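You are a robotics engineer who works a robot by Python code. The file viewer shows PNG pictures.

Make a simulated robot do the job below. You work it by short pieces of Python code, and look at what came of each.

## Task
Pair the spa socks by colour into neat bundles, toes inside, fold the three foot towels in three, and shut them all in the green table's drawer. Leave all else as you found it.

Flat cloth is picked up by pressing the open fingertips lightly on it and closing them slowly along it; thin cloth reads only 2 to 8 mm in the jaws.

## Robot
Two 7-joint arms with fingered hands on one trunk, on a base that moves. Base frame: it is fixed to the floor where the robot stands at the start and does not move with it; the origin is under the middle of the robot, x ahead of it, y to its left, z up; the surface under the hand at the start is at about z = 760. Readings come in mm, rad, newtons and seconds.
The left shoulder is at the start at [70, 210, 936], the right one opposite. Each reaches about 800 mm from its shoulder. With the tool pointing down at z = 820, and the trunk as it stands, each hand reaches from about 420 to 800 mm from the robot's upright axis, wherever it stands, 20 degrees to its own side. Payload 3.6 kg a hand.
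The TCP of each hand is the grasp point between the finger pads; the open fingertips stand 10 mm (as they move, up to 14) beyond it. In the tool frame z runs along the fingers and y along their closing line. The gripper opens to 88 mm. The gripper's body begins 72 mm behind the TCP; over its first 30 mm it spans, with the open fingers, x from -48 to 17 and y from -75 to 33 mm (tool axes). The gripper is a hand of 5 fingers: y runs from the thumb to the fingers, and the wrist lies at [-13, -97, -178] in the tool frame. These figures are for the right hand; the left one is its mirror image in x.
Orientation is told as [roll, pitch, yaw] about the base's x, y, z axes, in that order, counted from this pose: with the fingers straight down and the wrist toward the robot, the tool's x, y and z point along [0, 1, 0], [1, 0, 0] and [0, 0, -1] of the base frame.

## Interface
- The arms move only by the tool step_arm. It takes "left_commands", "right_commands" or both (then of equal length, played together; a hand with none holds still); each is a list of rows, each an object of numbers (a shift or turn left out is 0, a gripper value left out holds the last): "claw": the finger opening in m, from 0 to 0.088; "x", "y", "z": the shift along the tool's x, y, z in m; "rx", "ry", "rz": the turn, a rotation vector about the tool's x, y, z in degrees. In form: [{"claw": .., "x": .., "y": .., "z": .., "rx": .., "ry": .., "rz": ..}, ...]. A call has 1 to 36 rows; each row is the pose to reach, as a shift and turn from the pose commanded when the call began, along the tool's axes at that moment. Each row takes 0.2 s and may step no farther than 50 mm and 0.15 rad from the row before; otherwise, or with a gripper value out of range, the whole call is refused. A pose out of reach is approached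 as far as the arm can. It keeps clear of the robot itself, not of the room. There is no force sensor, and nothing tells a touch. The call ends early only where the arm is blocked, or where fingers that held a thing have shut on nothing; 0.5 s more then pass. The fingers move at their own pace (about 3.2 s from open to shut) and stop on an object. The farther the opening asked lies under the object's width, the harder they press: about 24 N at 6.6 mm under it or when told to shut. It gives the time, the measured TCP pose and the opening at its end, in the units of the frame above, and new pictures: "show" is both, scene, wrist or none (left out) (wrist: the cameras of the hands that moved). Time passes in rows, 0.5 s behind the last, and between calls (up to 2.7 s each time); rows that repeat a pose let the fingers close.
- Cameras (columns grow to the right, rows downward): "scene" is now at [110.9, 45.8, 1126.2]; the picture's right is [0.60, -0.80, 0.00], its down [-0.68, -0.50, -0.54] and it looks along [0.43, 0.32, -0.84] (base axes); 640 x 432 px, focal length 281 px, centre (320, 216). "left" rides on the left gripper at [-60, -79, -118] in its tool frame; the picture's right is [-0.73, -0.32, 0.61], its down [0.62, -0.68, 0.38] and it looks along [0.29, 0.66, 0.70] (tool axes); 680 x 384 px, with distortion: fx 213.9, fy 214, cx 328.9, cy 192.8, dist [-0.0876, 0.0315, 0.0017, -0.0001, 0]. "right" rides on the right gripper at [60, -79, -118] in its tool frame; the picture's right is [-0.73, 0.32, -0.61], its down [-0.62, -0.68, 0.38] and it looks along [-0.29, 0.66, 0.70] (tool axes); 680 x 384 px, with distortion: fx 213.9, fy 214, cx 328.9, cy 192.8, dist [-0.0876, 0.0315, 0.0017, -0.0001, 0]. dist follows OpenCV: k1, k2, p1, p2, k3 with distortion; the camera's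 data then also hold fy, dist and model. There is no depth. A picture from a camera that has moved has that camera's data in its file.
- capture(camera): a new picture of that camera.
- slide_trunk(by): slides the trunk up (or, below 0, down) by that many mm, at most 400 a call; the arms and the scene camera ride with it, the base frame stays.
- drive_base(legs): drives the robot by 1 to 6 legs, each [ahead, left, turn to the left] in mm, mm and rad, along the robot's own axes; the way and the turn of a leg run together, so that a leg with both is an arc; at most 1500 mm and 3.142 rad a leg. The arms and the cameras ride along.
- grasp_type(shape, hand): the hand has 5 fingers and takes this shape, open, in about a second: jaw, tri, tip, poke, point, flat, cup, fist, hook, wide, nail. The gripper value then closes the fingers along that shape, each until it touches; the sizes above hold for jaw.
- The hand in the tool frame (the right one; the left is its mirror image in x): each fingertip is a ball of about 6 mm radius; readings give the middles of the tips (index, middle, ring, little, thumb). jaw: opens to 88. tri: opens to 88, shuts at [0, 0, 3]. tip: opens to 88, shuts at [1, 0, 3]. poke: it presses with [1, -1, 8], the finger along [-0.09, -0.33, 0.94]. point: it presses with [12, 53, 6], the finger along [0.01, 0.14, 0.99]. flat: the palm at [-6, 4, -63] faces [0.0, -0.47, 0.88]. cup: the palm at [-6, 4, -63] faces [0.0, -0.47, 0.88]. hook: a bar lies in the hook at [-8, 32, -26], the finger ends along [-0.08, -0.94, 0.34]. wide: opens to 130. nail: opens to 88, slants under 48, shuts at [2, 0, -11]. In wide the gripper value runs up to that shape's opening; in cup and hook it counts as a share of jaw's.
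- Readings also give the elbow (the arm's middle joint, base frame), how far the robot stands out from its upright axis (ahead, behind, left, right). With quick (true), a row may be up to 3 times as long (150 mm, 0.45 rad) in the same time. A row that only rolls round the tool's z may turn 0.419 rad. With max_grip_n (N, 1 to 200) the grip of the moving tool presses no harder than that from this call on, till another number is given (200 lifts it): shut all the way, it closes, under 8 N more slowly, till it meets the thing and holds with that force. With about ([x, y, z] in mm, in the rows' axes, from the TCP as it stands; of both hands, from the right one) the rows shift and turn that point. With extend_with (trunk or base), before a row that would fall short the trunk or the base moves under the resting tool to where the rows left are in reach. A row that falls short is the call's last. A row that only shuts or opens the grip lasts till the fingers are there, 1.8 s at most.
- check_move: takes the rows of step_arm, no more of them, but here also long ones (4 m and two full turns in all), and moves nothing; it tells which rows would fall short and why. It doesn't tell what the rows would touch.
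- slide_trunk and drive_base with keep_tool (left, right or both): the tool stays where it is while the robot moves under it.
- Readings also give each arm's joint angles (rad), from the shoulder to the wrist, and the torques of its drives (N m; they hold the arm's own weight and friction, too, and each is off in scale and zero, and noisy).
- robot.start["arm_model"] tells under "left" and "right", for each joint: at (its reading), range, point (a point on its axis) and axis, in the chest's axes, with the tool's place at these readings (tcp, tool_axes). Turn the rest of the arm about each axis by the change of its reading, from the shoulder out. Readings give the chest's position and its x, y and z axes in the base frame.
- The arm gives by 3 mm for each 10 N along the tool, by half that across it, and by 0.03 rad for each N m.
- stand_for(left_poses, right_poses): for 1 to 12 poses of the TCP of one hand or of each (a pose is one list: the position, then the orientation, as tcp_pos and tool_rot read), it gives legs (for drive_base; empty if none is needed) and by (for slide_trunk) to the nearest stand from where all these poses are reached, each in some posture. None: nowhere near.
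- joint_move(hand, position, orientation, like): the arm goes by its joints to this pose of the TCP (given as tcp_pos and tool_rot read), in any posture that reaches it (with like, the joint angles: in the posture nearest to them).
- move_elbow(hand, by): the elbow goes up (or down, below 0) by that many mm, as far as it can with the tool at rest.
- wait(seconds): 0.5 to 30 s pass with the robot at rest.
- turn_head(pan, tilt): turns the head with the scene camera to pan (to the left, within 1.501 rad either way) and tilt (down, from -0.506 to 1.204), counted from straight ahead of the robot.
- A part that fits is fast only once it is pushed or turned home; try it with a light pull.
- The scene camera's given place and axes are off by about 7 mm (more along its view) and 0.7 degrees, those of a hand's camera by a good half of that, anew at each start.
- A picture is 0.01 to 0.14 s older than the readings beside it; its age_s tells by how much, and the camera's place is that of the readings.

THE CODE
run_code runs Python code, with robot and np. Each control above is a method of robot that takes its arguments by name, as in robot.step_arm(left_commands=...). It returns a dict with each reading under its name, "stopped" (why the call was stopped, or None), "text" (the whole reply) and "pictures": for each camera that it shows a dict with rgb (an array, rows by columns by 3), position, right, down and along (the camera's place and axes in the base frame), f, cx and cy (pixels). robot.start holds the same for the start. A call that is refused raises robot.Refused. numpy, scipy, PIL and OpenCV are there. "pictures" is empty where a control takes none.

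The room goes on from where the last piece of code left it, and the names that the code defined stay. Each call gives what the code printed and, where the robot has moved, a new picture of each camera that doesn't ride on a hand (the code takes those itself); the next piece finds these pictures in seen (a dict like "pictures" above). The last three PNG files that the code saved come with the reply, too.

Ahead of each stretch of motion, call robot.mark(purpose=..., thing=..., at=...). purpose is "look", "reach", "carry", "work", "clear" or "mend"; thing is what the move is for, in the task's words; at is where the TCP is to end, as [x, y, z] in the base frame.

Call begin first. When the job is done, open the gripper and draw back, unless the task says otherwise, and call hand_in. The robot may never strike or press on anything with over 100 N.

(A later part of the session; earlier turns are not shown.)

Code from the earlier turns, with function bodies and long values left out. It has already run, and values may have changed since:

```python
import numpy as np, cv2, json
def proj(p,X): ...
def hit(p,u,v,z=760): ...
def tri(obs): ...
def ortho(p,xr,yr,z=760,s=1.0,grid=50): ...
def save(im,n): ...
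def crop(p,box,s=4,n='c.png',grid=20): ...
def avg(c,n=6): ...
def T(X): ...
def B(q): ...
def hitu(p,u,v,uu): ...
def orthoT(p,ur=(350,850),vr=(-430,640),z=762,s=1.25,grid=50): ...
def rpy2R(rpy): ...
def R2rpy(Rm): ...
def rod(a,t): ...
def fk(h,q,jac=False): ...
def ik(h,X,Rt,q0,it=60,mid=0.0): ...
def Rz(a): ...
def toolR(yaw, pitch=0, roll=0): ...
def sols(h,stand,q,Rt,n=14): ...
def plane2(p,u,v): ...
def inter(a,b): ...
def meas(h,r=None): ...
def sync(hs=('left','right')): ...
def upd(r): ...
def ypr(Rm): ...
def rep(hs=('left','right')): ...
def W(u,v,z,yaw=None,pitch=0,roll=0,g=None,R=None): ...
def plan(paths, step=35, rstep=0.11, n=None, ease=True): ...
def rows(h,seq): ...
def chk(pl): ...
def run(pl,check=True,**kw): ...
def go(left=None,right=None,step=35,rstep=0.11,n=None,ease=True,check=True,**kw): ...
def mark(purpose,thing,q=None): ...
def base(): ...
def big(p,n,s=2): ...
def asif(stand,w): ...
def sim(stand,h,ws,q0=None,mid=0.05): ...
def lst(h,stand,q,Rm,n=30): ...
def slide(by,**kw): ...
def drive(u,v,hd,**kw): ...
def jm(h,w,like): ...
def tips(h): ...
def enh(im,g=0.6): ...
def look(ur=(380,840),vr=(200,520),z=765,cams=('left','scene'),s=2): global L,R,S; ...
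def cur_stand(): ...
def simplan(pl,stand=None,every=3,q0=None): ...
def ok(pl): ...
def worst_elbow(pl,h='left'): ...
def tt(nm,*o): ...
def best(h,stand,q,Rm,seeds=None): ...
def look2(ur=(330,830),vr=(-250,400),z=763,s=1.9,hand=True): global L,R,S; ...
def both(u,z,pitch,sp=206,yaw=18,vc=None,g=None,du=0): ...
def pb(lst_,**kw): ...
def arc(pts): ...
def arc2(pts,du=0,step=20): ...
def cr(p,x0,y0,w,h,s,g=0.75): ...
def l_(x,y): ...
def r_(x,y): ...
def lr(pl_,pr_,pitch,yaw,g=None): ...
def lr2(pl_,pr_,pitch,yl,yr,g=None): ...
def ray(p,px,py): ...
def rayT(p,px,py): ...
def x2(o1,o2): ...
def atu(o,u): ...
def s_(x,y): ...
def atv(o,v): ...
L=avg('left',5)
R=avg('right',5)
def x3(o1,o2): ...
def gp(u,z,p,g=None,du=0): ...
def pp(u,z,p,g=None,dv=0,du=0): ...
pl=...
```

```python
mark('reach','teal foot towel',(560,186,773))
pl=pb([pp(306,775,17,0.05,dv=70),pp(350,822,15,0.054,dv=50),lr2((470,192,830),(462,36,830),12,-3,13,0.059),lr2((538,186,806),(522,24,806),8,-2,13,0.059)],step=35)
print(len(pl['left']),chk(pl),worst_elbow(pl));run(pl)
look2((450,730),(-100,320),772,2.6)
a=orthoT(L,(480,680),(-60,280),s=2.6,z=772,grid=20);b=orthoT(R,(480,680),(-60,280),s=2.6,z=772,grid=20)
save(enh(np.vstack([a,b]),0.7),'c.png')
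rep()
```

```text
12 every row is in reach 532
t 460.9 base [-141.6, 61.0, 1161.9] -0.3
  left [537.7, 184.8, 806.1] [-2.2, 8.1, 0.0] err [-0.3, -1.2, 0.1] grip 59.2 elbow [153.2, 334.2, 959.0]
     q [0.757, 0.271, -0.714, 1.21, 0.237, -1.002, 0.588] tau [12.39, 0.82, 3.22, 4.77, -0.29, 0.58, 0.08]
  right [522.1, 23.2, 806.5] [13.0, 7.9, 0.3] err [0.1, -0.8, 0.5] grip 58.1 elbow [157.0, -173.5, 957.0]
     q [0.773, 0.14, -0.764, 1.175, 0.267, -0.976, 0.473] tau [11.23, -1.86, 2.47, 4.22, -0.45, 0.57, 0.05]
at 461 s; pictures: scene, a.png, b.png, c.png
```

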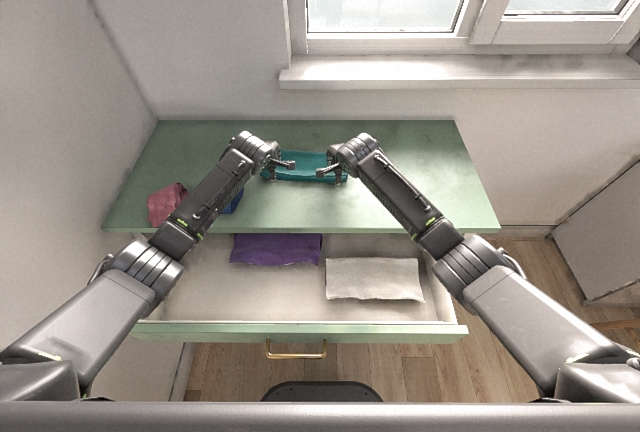

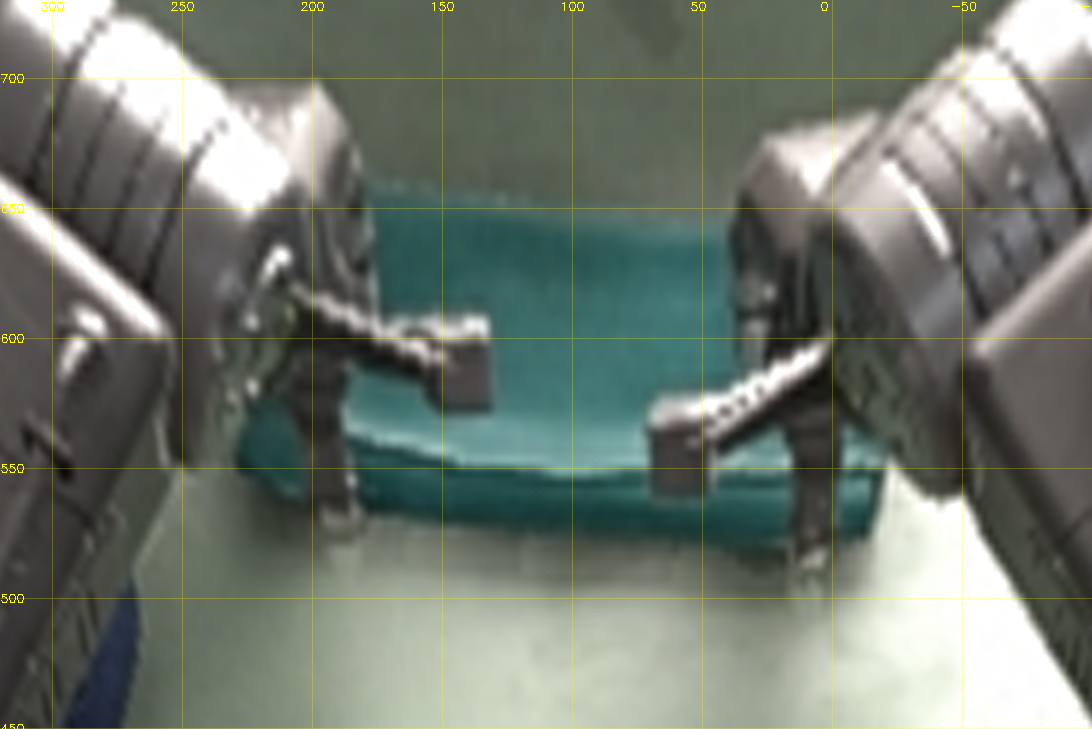

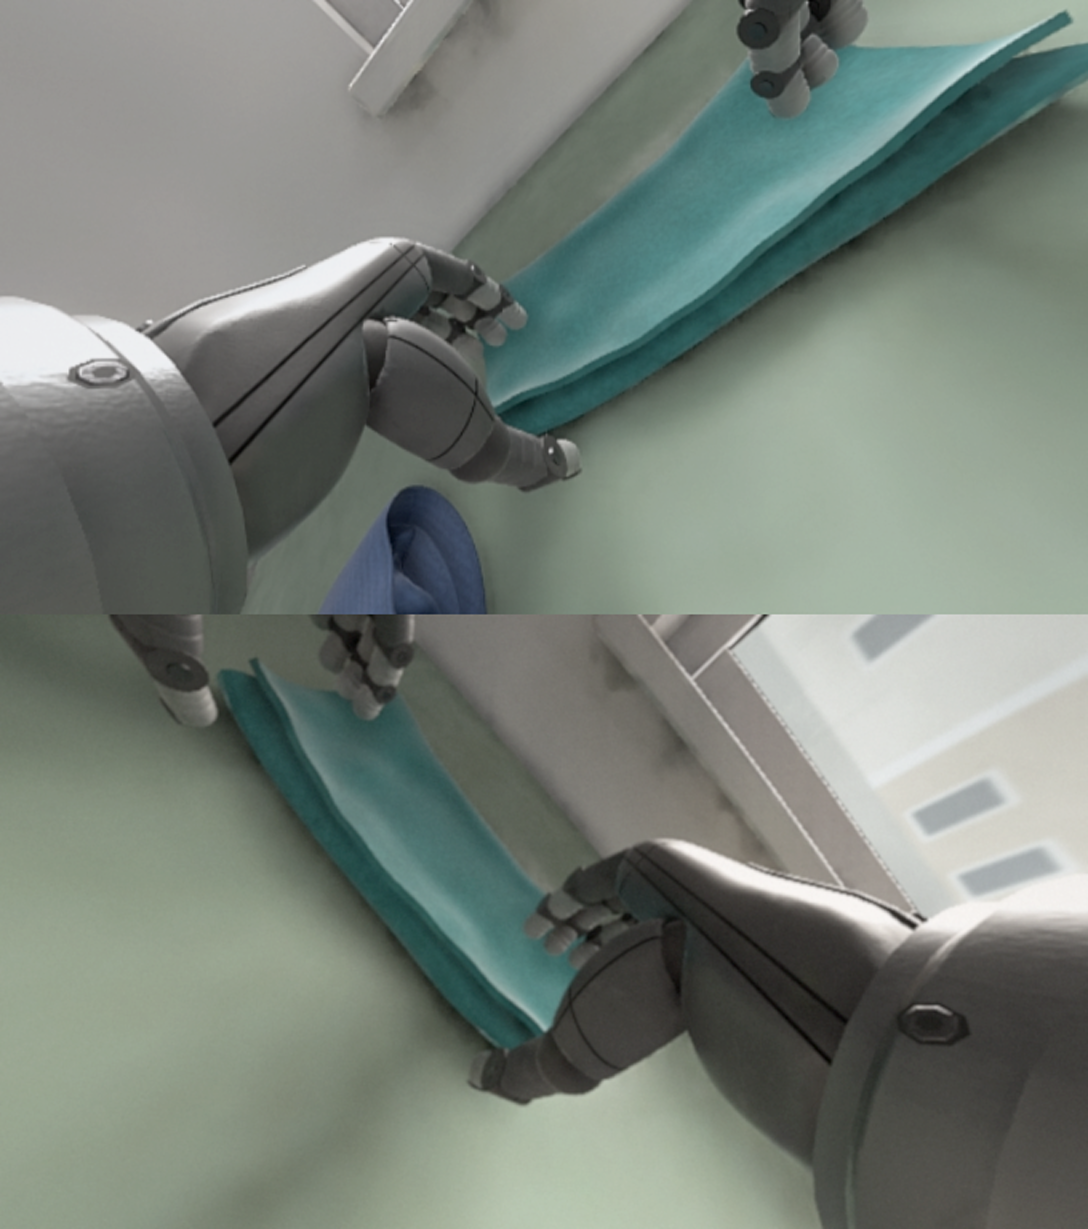

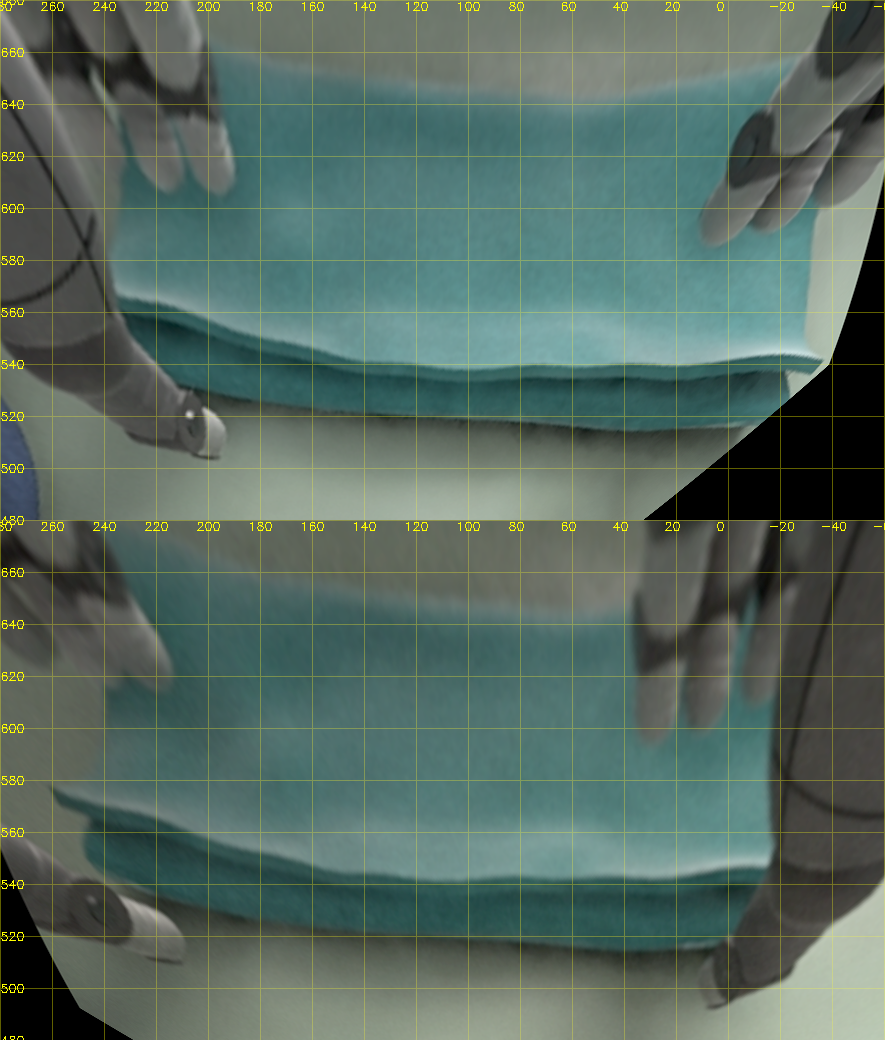

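```python
def tp(u,z,p,g=None): return lr2((u+6.5,186,z),(u-6.5,24,z),p,-2,12,g)
pl=pb([tp(545,790,9,0.053),tp(548,775.5,10,0.052)],step=12)
print(len(pl['left']),chk(pl));run(pl)
pl=pb([tp(553,775.5,11,0.028),tp(557,775.5,16,0.01),tp(558,776,24,0.002)],n=12,ease=False)
print(len(pl['left']),chk(pl));run(pl)
look2((450,730),(-100,320),772,2.6)
rep();print(tips('left'),tips('right'))
```

```text
6 every row is in reach
12 every row is in reach
t 465.7 base [-141.6, 61.0, 1162.0] -0.3
  left [563.7, 184.5, 775.7] [-2.2, 23.8, 0.3] err [-0.8, -1.5, -0.3] grip 11.8 elbow [134.7, 316.7, 936.0]
     q [0.66, 0.211, -0.674, 1.077, -0.131, -0.621, 0.782] tau [11.26, 0.46, 2.77, 4.21, -0.32, 0.22, 0.06]
  right [551.3, 22.8, 776.8] [12.1, 24.0, 0.1] err [-0.2, -1.2, 0.8] grip 12.6 elbow [137.6, -159.6, 937.0]
     q [0.679, 0.094, -0.717, 1.031, -0.059, -0.562, 0.637] tau [10.22, -0.1, 2.27, 3.44, -0.56, 0.2, 0.01]
[[577.4 180.7 778.4]
 [577.3 193.9 778.3]
 [574.1 206.9 778.4]
 [570.2 219.5 789.1]
 [561.5 183.2 775.8]] [[564.3  29.3 780.2]
 [566.6  17.  779.8]
 [565.2   1.8 779.5]
 [563.9 -11.4 789.2]
 [548.   22.8 776.5]]
at 466 s; pictures: scene, a.png, b.png
```

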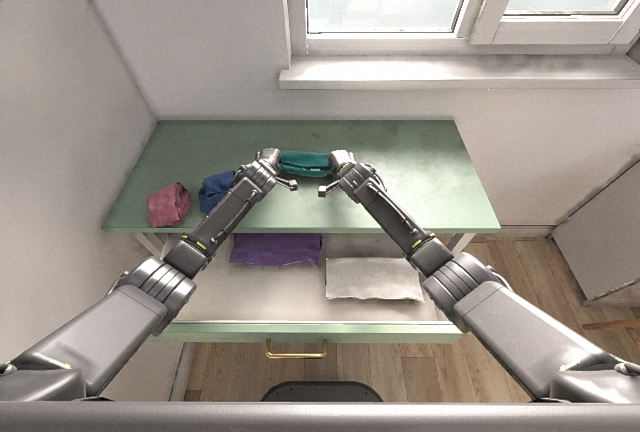

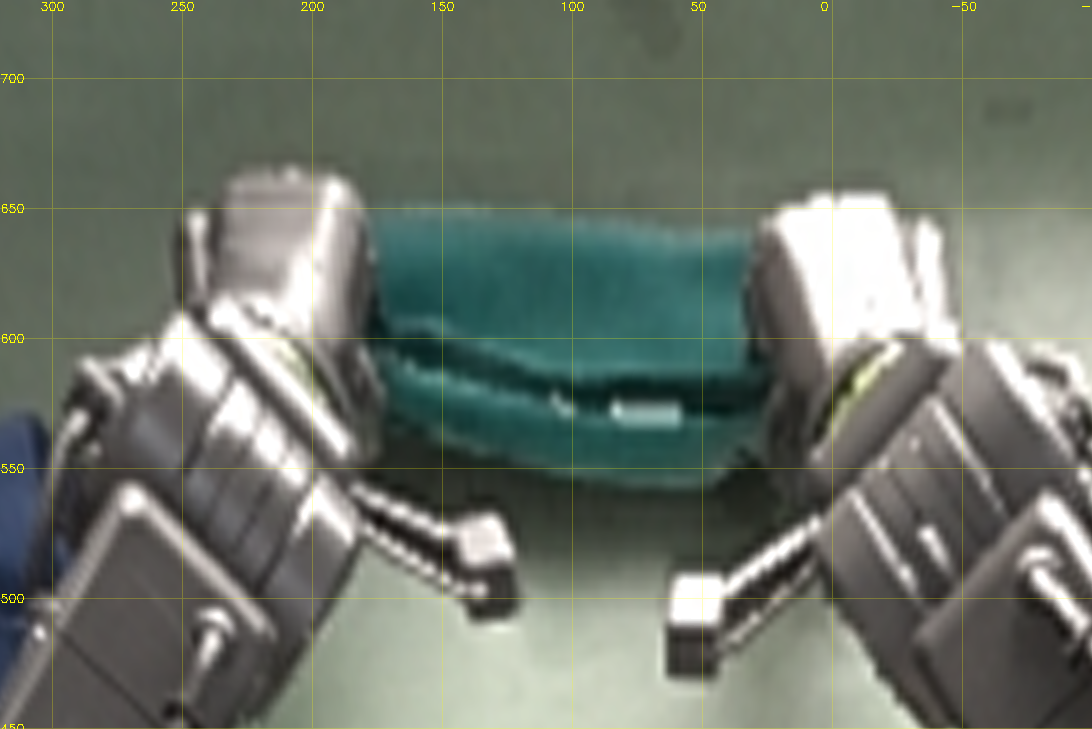

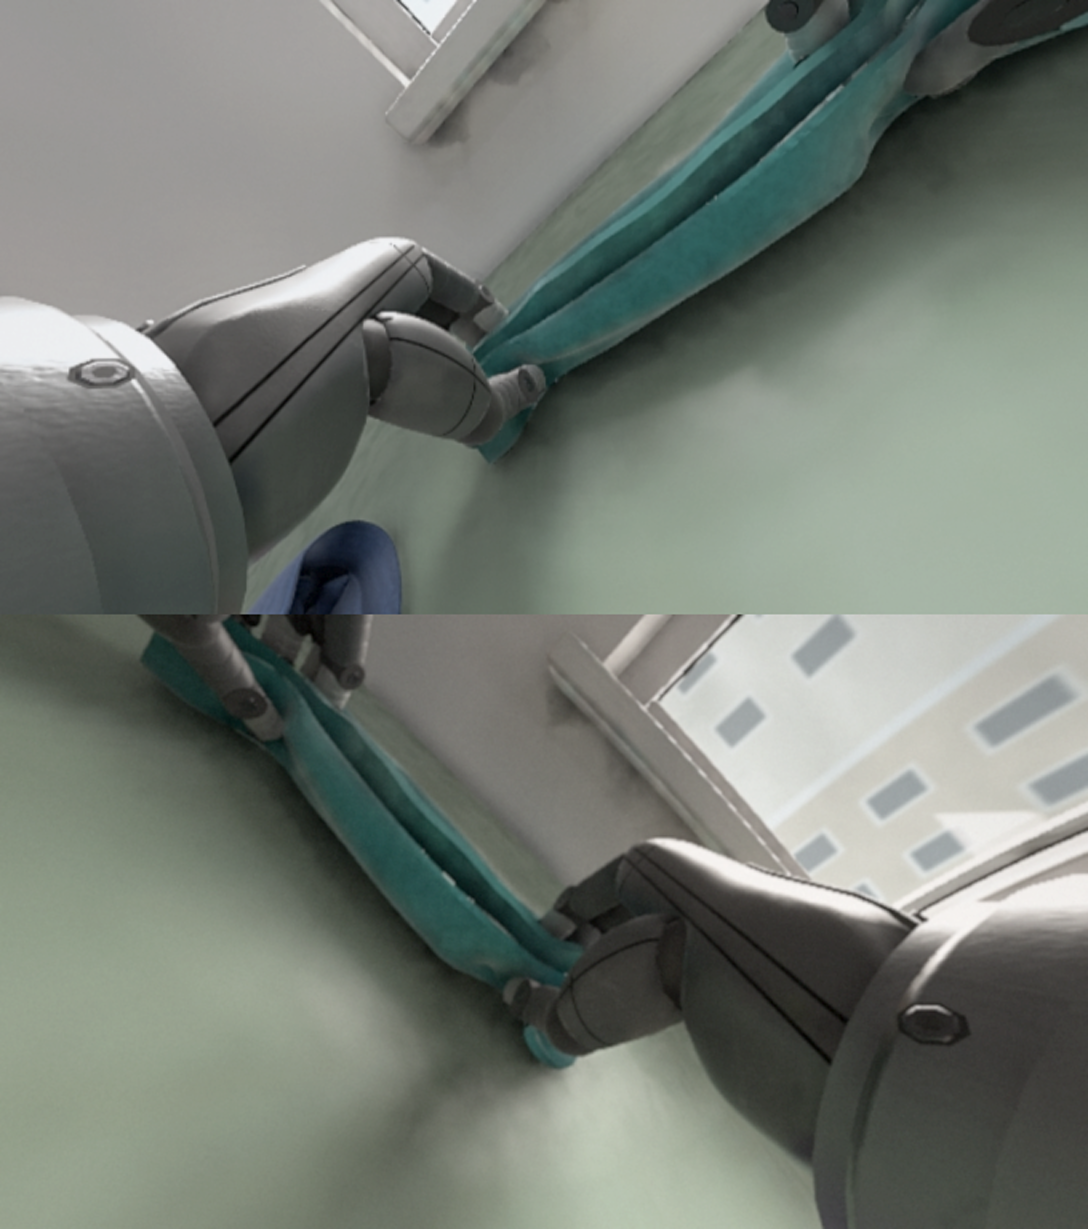

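```python
mark('carry','teal foot towel',(228,264,670))
def tq(u,z,p,g=None,dv=0,du=0,dy=0): return lr2((u+du,186+dv,z),(u-du,24+dv,z),p,-7+dy,7+dy,g)
pl=pb([tq(556,802,23,du=6,dy=4.5),tq(544,842,21,du=5,dy=3.5)],step=15)
print(len(pl['left']),chk(pl));run(pl)
look2((400,730),(-100,320),772,2.6)
rep()
```

```text
7 every row is in reach
t 467.6 base [-141.6, 61.0, 1162.1] -0.3
  left [548.6, 184.9, 841.6] [-3.6, 21.1, 0.1] err [-0.4, -1.1, -0.4] grip 10.7 elbow [137.5, 348.9, 948.0]
     q [0.695, 0.321, -0.7, 1.353, 0.077, -0.873, 0.679] tau [12.61, 2.08, 3.87, 4.61, -0.42, 0.29, -0.02]
  right [539.0, 23.4, 842.0] [10.7, 21.2, 0.1] err [0.0, -0.6, 0.0] grip 9.2 elbow [144.5, -180.5, 945.0]
     q [0.714, 0.161, -0.737, 1.293, 0.051, -0.857, 0.609] tau [11.6, -0.06, 2.91, 4.26, -0.65, 0.32, -0.03]
at 468 s; pictures: scene, a.png, b.png
```

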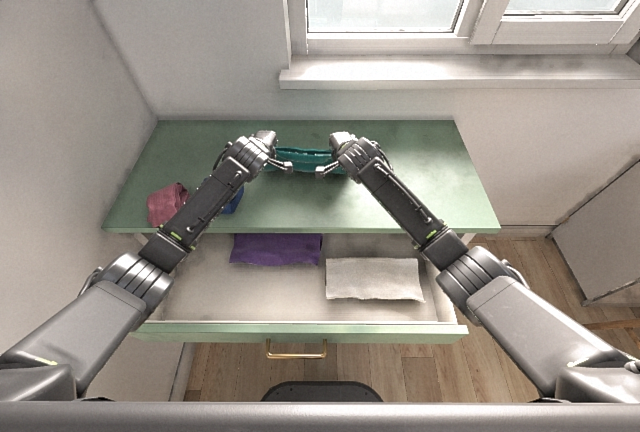

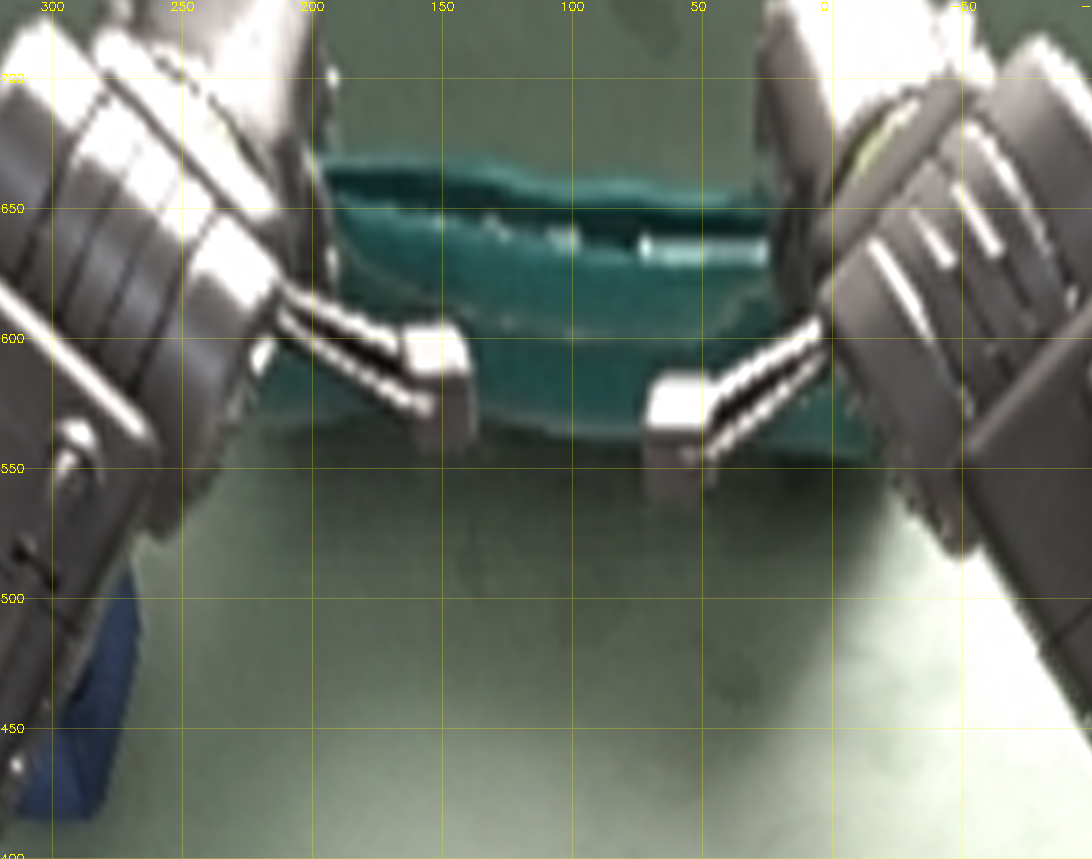

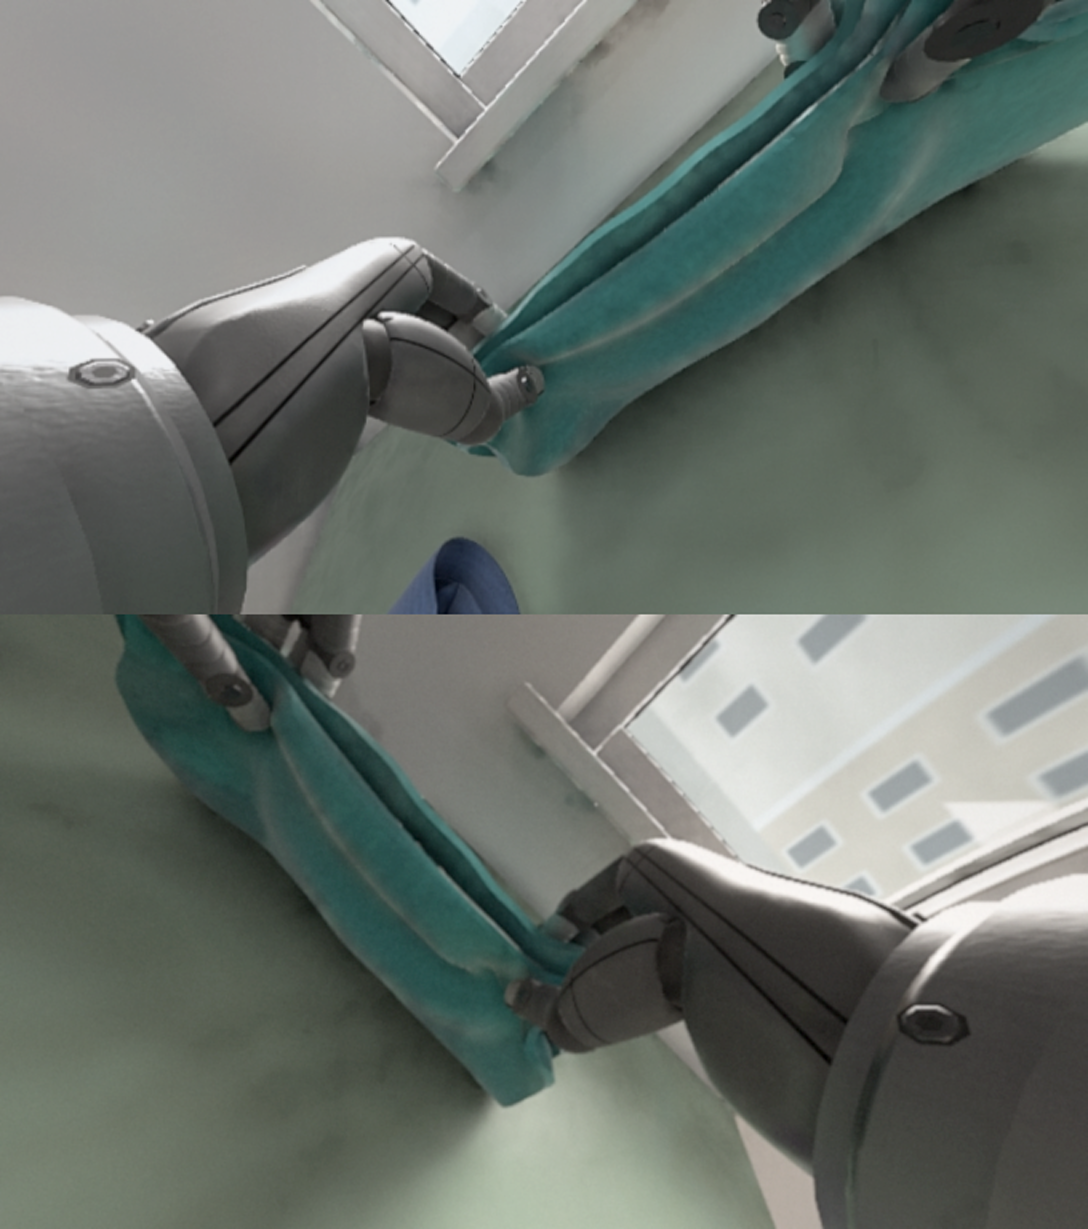

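```python
pl=pb([tq(515,868,20,du=3,dy=2),tq(420,872,19,dv=5),tq(345,862,18,dv=35),tq(298,815,17,dv=70),tq(286,765,16,dv=78),tq(281,738,15,dv=78),tq(266,720,12,dv=78),tq(252,704,9,dv=78)],step=22)
print(len(pl['left']),chk(pl),worst_elbow(pl));run(pl)
look2((130,530),(-120,480),660,2.0)
rep()
```

```text
22 every row is in reach 536
t 472.5 base [-141.6, 61.0, 1162.2] -0.3
  left [251.3, 263.8, 703.8] [-7.3, 9.0, 0.1] err [-0.7, -0.2, -0.2] grip 8.9 elbow [-80.3, 481.6, 937.0]
     q [-0.157, 0.808, -0.627, 2.058, -0.127, -0.836, 0.96] tau [3.73, 5.27, 2.73, 4.48, -0.26, 0.25, -0.03]
  right [252.4, 101.9, 704.5] [6.9, 9.1, 0.1] err [0.4, -0.1, 0.5] grip 8.1 elbow [-26.8, -174.1, 858.0]
     q [0.098, 0.159, -1.005, 1.777, -0.48, -1.199, 0.988] tau [4.88, -4.29, 0.6, 4.92, -0.65, 0.18, -0.01]
at 473 s; pictures: scene, a.png, b.png
```

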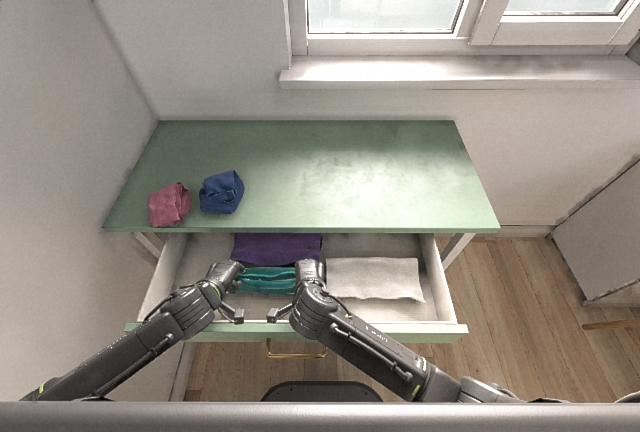

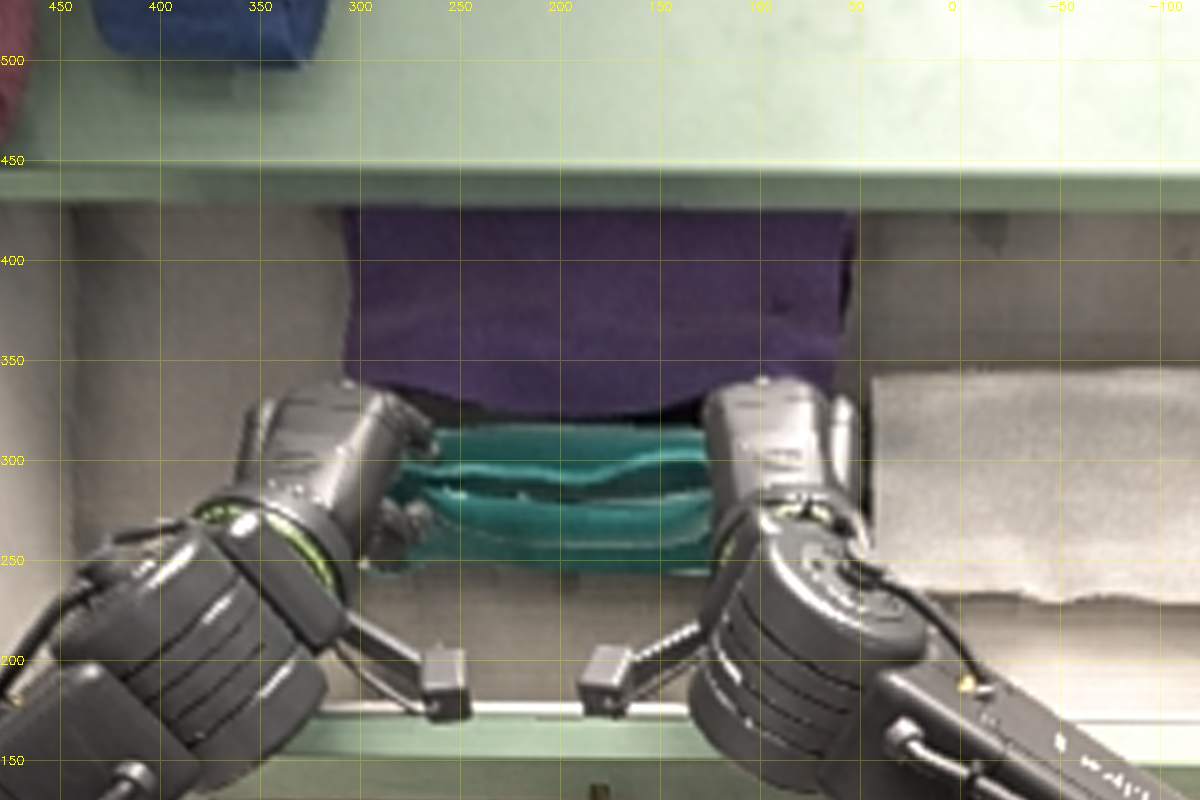

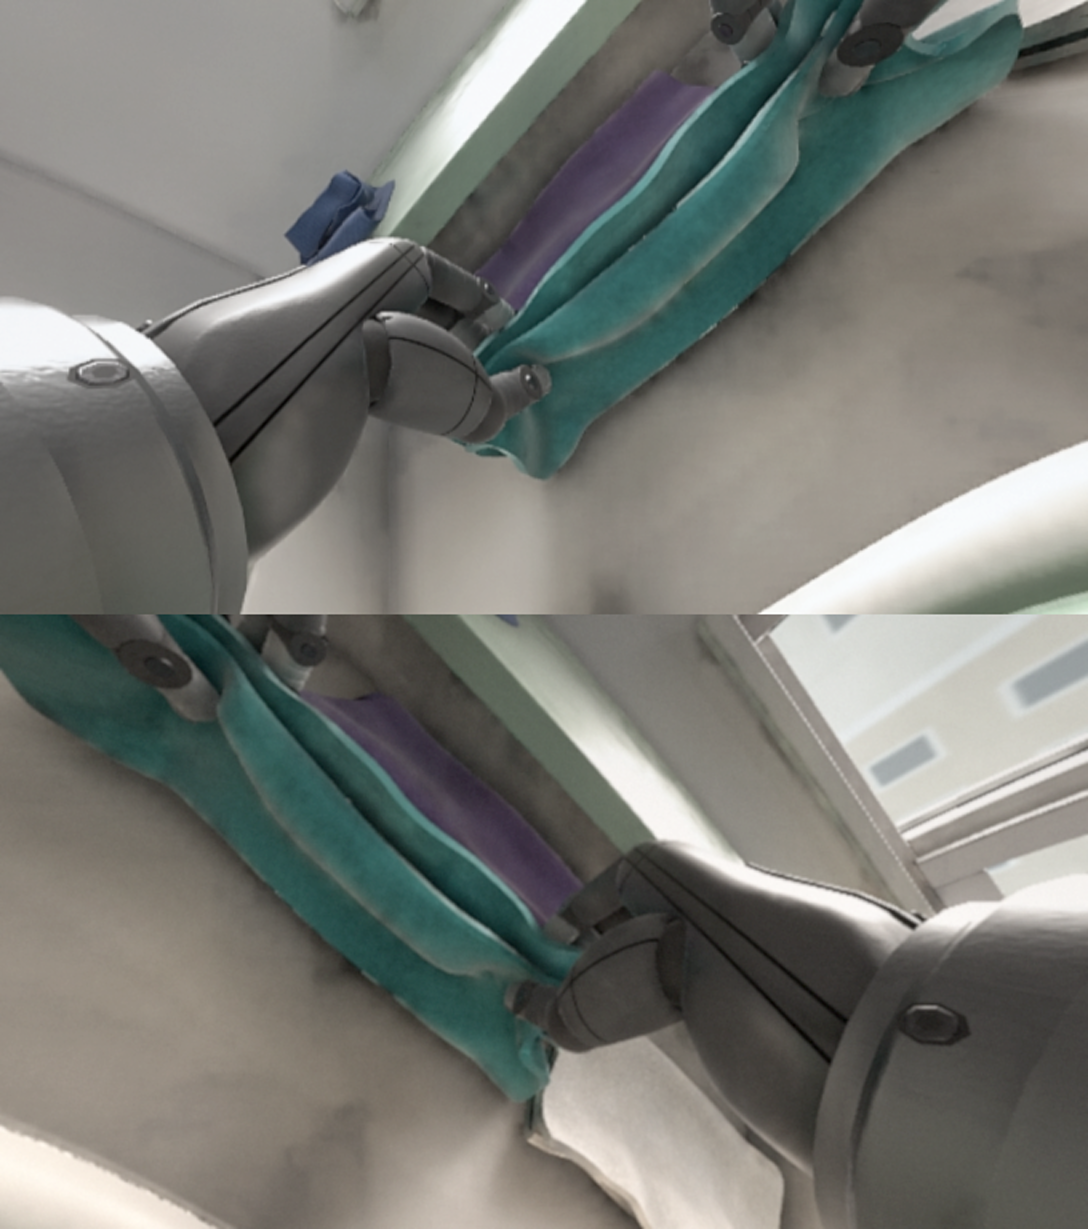

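```python
pl=pb([tq(234,689,5,dv=79),tq(221,676,3,dv=79),tq(217,672,2,dv=79)],step=10)
print(len(pl['left']),chk(pl),worst_elbow(pl));run(pl)
rep()
mark('clear','teal foot towel',(208,265,715))
pl=pb([tq(215,673,1,0.022,dv=79),tq(211,678,1,0.042,dv=79),tq(208,692,1,0.046,dv=79),tq(210,712,3,0.046,dv=79)],step=12)
print(len(pl['left']),chk(pl),worst_elbow(pl));run(pl)
look2((130,530),(-120,480),660,2.0)
rep()
```

```text
7 every row is in reach 521
t 474.5 base [-141.5, 61.0, 1161.9] -0.3
  left [216.8, 264.6, 671.9] [-7.2, 1.9, 0.0] err [-0.2, -0.4, -0.1] grip 5.9 elbow [-86.9, 481.0, 937.0]
     q [-0.182, 0.808, -0.663, 2.026, -0.068, -0.866, 0.937] tau [2.47, 6.29, 3.05, 4.24, -0.34, 0.26, 0.04]
  right [217.8, 102.8, 672.5] [7.1, 2.0, 0.0] err [0.8, -0.2, 0.5] grip 7.0 elbow [-37.8, -172.1, 857.0]
     q [0.065, 0.155, -1.025, 1.737, -0.419, -1.227, 0.986] tau [3.98, -2.94, 0.33, 4.14, -0.4, -0.01, -0.05]
11 every row is in reach 531
t 477.3 base [-141.6, 61.0, 1161.9] -0.3
  left [209.2, 264.4, 712.3] [-7.1, 3.0, -0.0] err [-0.8, -0.6, 0.3] grip 44.0 elbow [-91.9, 495.8, 952.0]
     q [-0.222, 0.873, -0.621, 2.183, -0.052, -0.953, 0.953] tau [3.04, 6.02, 2.74, 4.72, -0.26, 0.32, 0.02]
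  right [210.6, 102.4, 711.7] [7.1, 2.7, -0.2] err [0.6, -0.6, -0.3] grip 44.4 elbow [-42.6, -173.3, 856.0]
     q [0.049, 0.159, -1.023, 1.881, -0.426, -1.342, 0.93] tau [4.31, -4.87, -0.03, 4.84, -0.72, 0.23, 0.02]
at 477 s; pictures: scene, a.png, b.png
```

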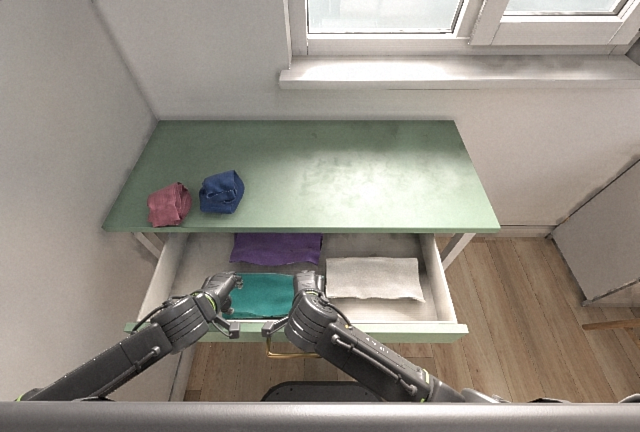

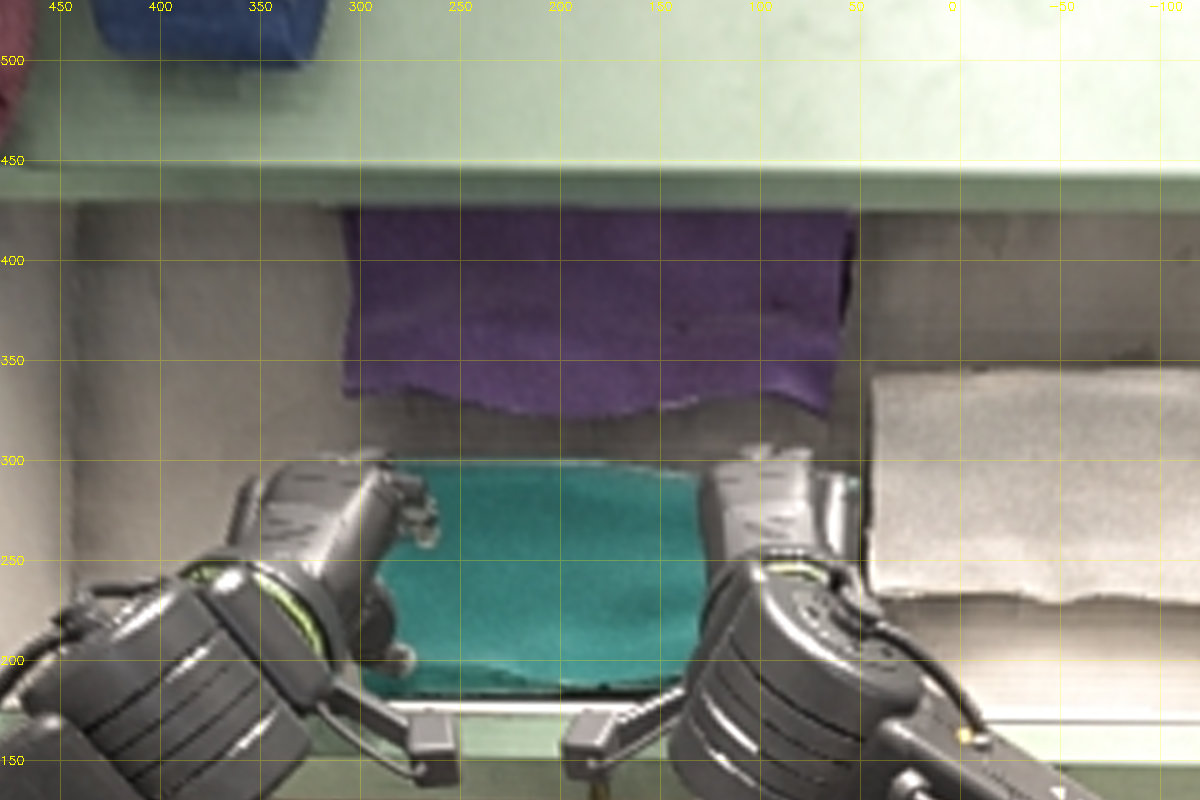

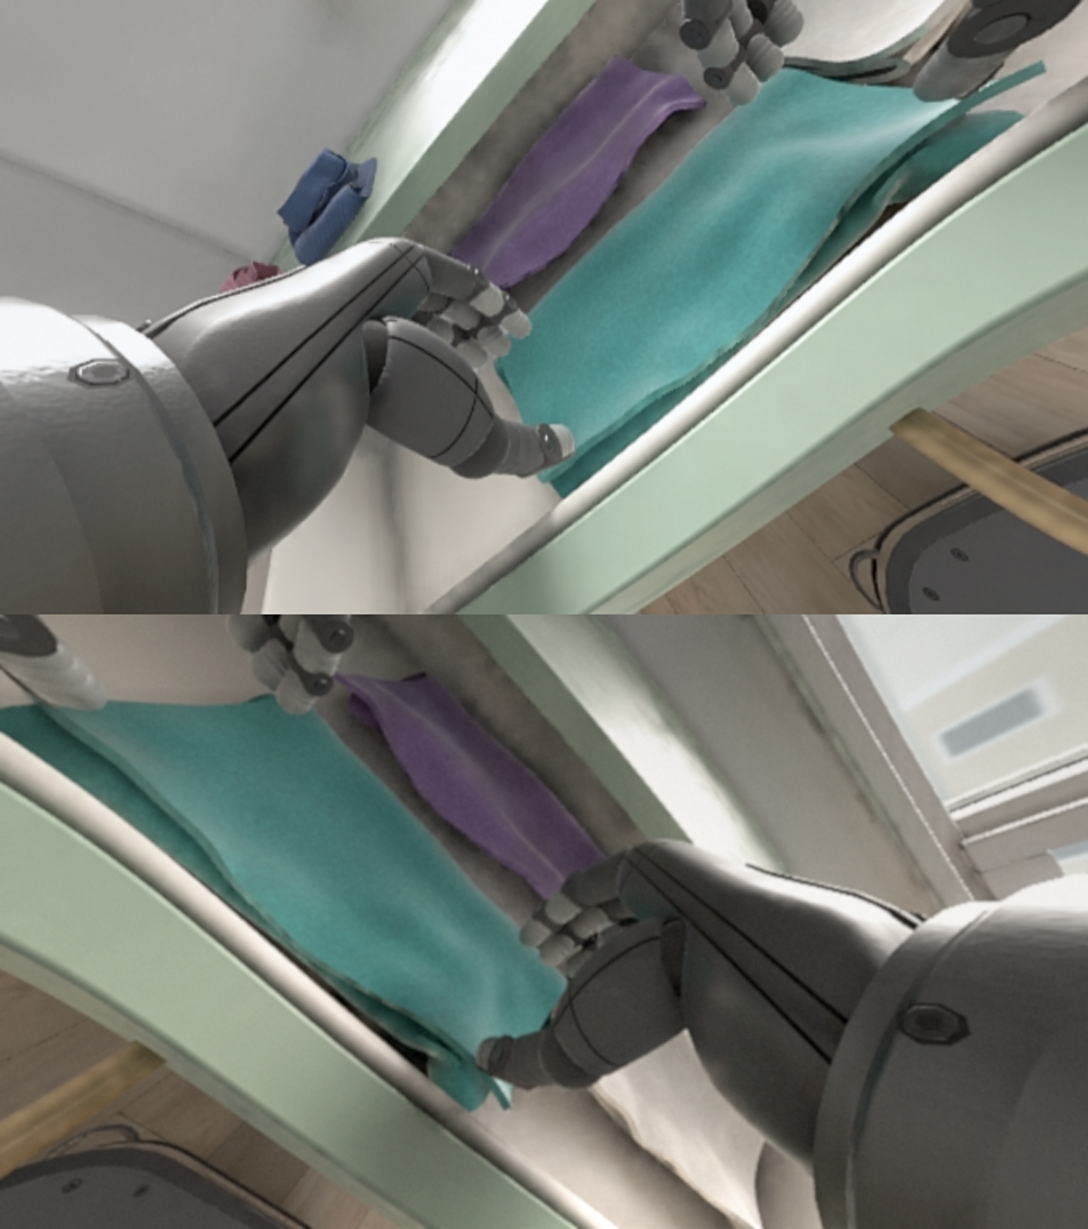

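```python
S=avg('scene',6)
save(enh(cr(S,135,155,125,85,9),0.7),'a.png')
for st in [(-141,61,0,226),(-141,0,0,226),(-141,-40,0,226)]:
    print(st)
    sim(st,'left',[W(485,330,775,0,5),W(440,455,775,0,5),W(345,380,668,0,15),W(232,380,668,0,2),W(232,380,800,0,2),W(485,330,775,-60,5),W(345,380,668,-60,10),W(232,380,668,-60,2)])
```

```text
(-141, 61, 0, 226)
    left [485.0, 330.0, 775.0] err 0.0 elbow [97.0, 438.0, 967.0] wrist [373.0, 343.0, 944.0] [0.63, 0.64, -0.72, 1.36, 0.5, -0.89, 0.53]
    left [440.0, 455.0, 775.0] err 0.0 elbow [44.0, 507.0, 1004.0] wrist [328.0, 468.0, 944.0] [0.52, 0.94, -0.69, 1.39, 0.82, -0.7, 0.35]
    left [345.0, 380.0, 668.0] err 0.0 elbow [-52.0, 470.0, 929.0] wrist [205.0, 393.0, 815.0] [-0.03, 0.75, -0.46, 1.58, 0.01, -0.46, 0.85]
    left [232.0, 380.0, 668.0] err 0.0 elbow [-100.0, 514.0, 977.0] wrist [129.0, 393.0, 842.0] [-0.29, 0.96, -0.44, 1.89, 0.11, -0.65, 0.94]
    left [232.0, 380.0, 800.0] err 0.0 elbow [-77.0, 568.0, 1086.0] wrist [129.0, 393.0, 974.0] [-0.44, 1.36, -0.22, 2.28, 0.31, -0.83, 1.14]
    left [485.0, 330.0, 775.0] err 0.0 elbow [156.0, 413.0, 1013.0] wrist [440.0, 433.0, 944.0] [0.92, 0.55, -0.81, 0.72, 1.65, -1.08, -1.28]
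    left [345.0, 380.0, 668.0] err 0.0 elbow [32.0, 476.0, 958.0] wrist [293.0, 496.0, 826.0] [0.37, 0.79, -0.62, 1.06, 1.88, -0.91, -1.54]
    left [232.0, 380.0, 668.0] err 0.0 elbow [-44.0, 534.0, 1007.0] wrist [191.0, 476.0, 842.0] [0.04, 1.09, -0.67, 1.58, 1.77, -0.62, -1.25]
(-141, 0, 0, 226)
    left [485.0, 330.0, 775.0] err 0.0 elbow [89.0, 401.0, 984.0] wrist [373.0, 343.0, 944.0] [0.64, 0.74, -0.72, 1.28, 0.67, -0.8, 0.4]
    left [440.0, 455.0, 775.0] err 0.0 elbow [45.0, 454.0, 1018.0] wrist [328.0, 468.0, 944.0] [0.56, 0.98, -0.7, 1.21, 1.07, -0.63, 0.08]
    left [345.0, 380.0, 668.0] err 0.0 elbow [-54.0, 428.0, 946.0] wrist [205.0, 393.0, 815.0] [-0.04, 0.83, -0.41, 1.48, 0.25, -0.32, 0.67]
    left [232.0, 380.0, 668.0] err 0.0 elbow [-107.0, 467.0, 999.0] wrist [129.0, 393.0, 842.0] [-0.37, 1.03, -0.31, 1.79, 0.29, -0.49, 0.8]
    left [232.0, 380.0, 800.0] err 0.0 elbow [-115.0, 506.0, 1091.0] wrist [129.0, 393.0, 974.0] [-0.87, 1.28, 0.29, 2.17, 0.52, -0.67, 0.86]
    left [485.0, 330.0, 775.0] err 134.7 elbow [169.0, 381.0, 1247.0] wrist [353.0, 397.0, 1020.0] [-1.12, 2.54, 0.09, 1.45, 0.87, 0.43, 0.79]
    left [345.0, 380.0, 668.0] err 381.2 elbow [110.0, 451.0, 1219.0] wrist [260.0, 550.0, 988.0] [-1.12, 2.24, -0.12, 1.33, 1.46, 0.53, -0.14]
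    left [232.0, 380.0, 668.0] err 105.9 elbow [37.0, 496.0, 1184.0] wrist [153.0, 469.0, 916.0] [-1.12, 1.93, -0.01, 1.77, 0.69, 0.25, 0.3]
(-141, -40, 0, 226)
    left [485.0, 330.0, 775.0] err 0.0 elbow [86.0, 373.0, 995.0] wrist [373.0, 343.0, 944.0] [0.66, 0.79, -0.73, 1.21, 0.8, -0.73, 0.28]
    left [440.0, 455.0, 775.0] err 0.0 elbow [51.0, 414.0, 1021.0] wrist [328.0, 468.0, 944.0] [0.6, 0.98, -0.69, 1.06, 1.26, -0.61, -0.17]
    left [345.0, 380.0, 668.0] err 0.0 elbow [-49.0, 399.0, 958.0] wrist [205.0, 393.0, 815.0] [-0.02, 0.88, -0.41, 1.38, 0.5, -0.23, 0.46]
    left [232.0, 380.0, 668.0] err 0.0 elbow [-109.0, 433.0, 1008.0] wrist [129.0, 393.0, 842.0] [-0.41, 1.06, -0.24, 1.7, 0.48, -0.4, 0.62]
    left [232.0, 380.0, 800.0] err 0.0 elbow [-133.0, 461.0, 1086.0] wrist [129.0, 393.0, 974.0] [-0.94, 1.22, 0.43, 2.07, 0.72, -0.61, 0.61]
    left [485.0, 330.0, 775.0] err 140.9 elbow [168.0, 343.0, 1247.0] wrist [351.0, 383.0, 1022.0] [-1.12, 2.54, 0.02, 1.4, 0.88, 0.49, 0.78]
    left [345.0, 380.0, 668.0] err 243.5 elbow [86.0, 430.0, 1207.0] wrist [234.0, 484.0, 960.0] [-1.12, 2.13, -0.02, 1.47, 1.15, 0.4, 0.09]
    left [232.0, 380.0, 668.0] err 149.9 elbow [15.0, 464.0, 1173.0] wrist [157.0, 474.0, 917.0] [-1.12, 1.84, 0.05, 1.63, 0.55, 0.23, 0.37]
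at 477 s; pictures: a.png
```

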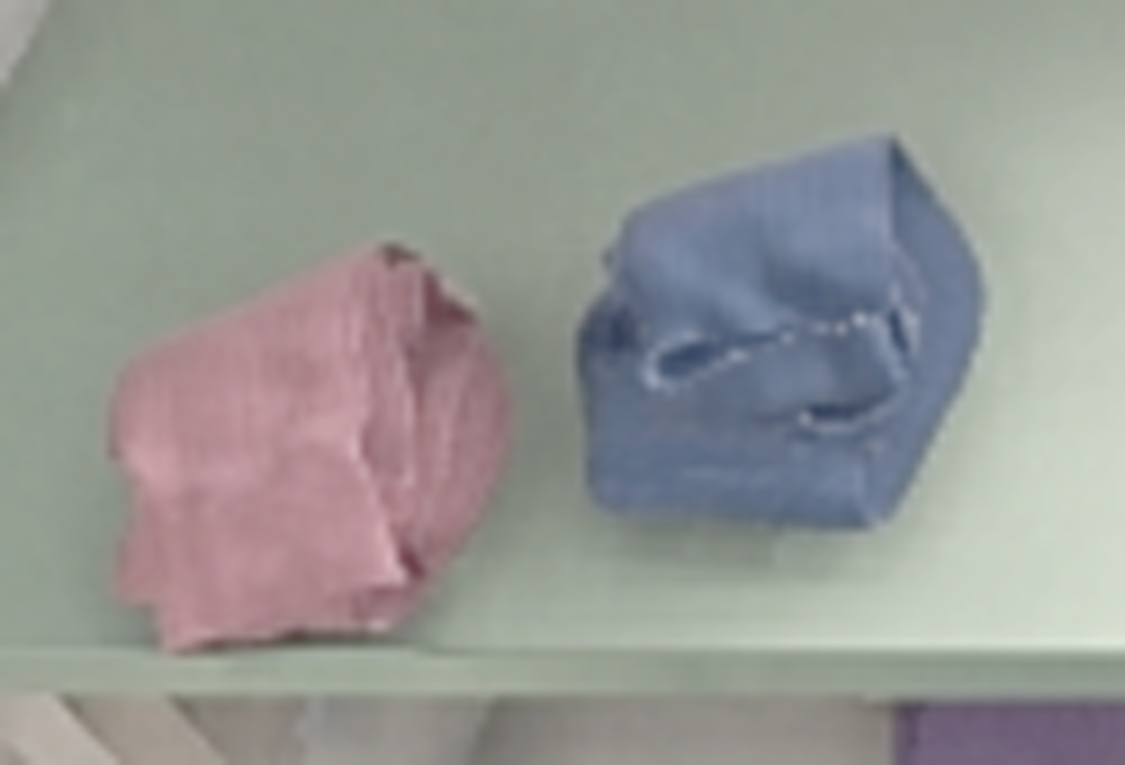

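```python
mark('clear','teal foot towel',(300,262,830))
pl=pb([lr2((222,262,760),(235,85,760),7,-5,7,0.055),lr2((275,265,815),(290,30,812),10,-2,7,0.065),lr2((330,290,845),(330,-30,830),12,0,7,0.07)],step=35)
print(len(pl['left']),chk(pl),worst_elbow(pl));run(pl)
mark('reach','pink sock bundle',(385,440,850))
r=drive(-141,-25,0);print(r.get('stopped'))
pl=plan({'left':[W(360,340,858,5,14,g=0.075),W(385,440,850,8,14,g=0.075)]},step=38)
print(len(pl['left']),chk(pl),worst_elbow(pl));run(pl)
look2((130,600),(-120,560),700,1.7)
rep()
```

```text
9 every row is in reach 541
None
9 every row is in reach 486
t 484.2 base [-143.5, -22.4, 1162.1] 0.1
  left [385.2, 439.1, 850.3] [8.1, 13.9, 0.2] err [0.2, -0.9, 0.3] grip 76.6 elbow [-38.6, 473.0, 1054.0]
     q [0.04, 1.23, -0.26, 1.737, 0.677, -0.639, 0.675] tau [6.48, 11.37, 5.7, 2.3, -0.24, 0.42, 0.07]
  right [331.7, -112.7, 830.6] [7.3, 11.8, -0.1] err [0.0, 0.0, 0.0] grip 70.7 elbow [-5.7, -316.2, 873.0]
     q [0.136, 0.323, -0.56, 2.149, -0.07, -1.333, 0.55] tau [6.02, 0.93, 1.43, 4.47, -0.49, 0.5, 0.03]
at 484 s; pictures: scene, a.png, b.png
```

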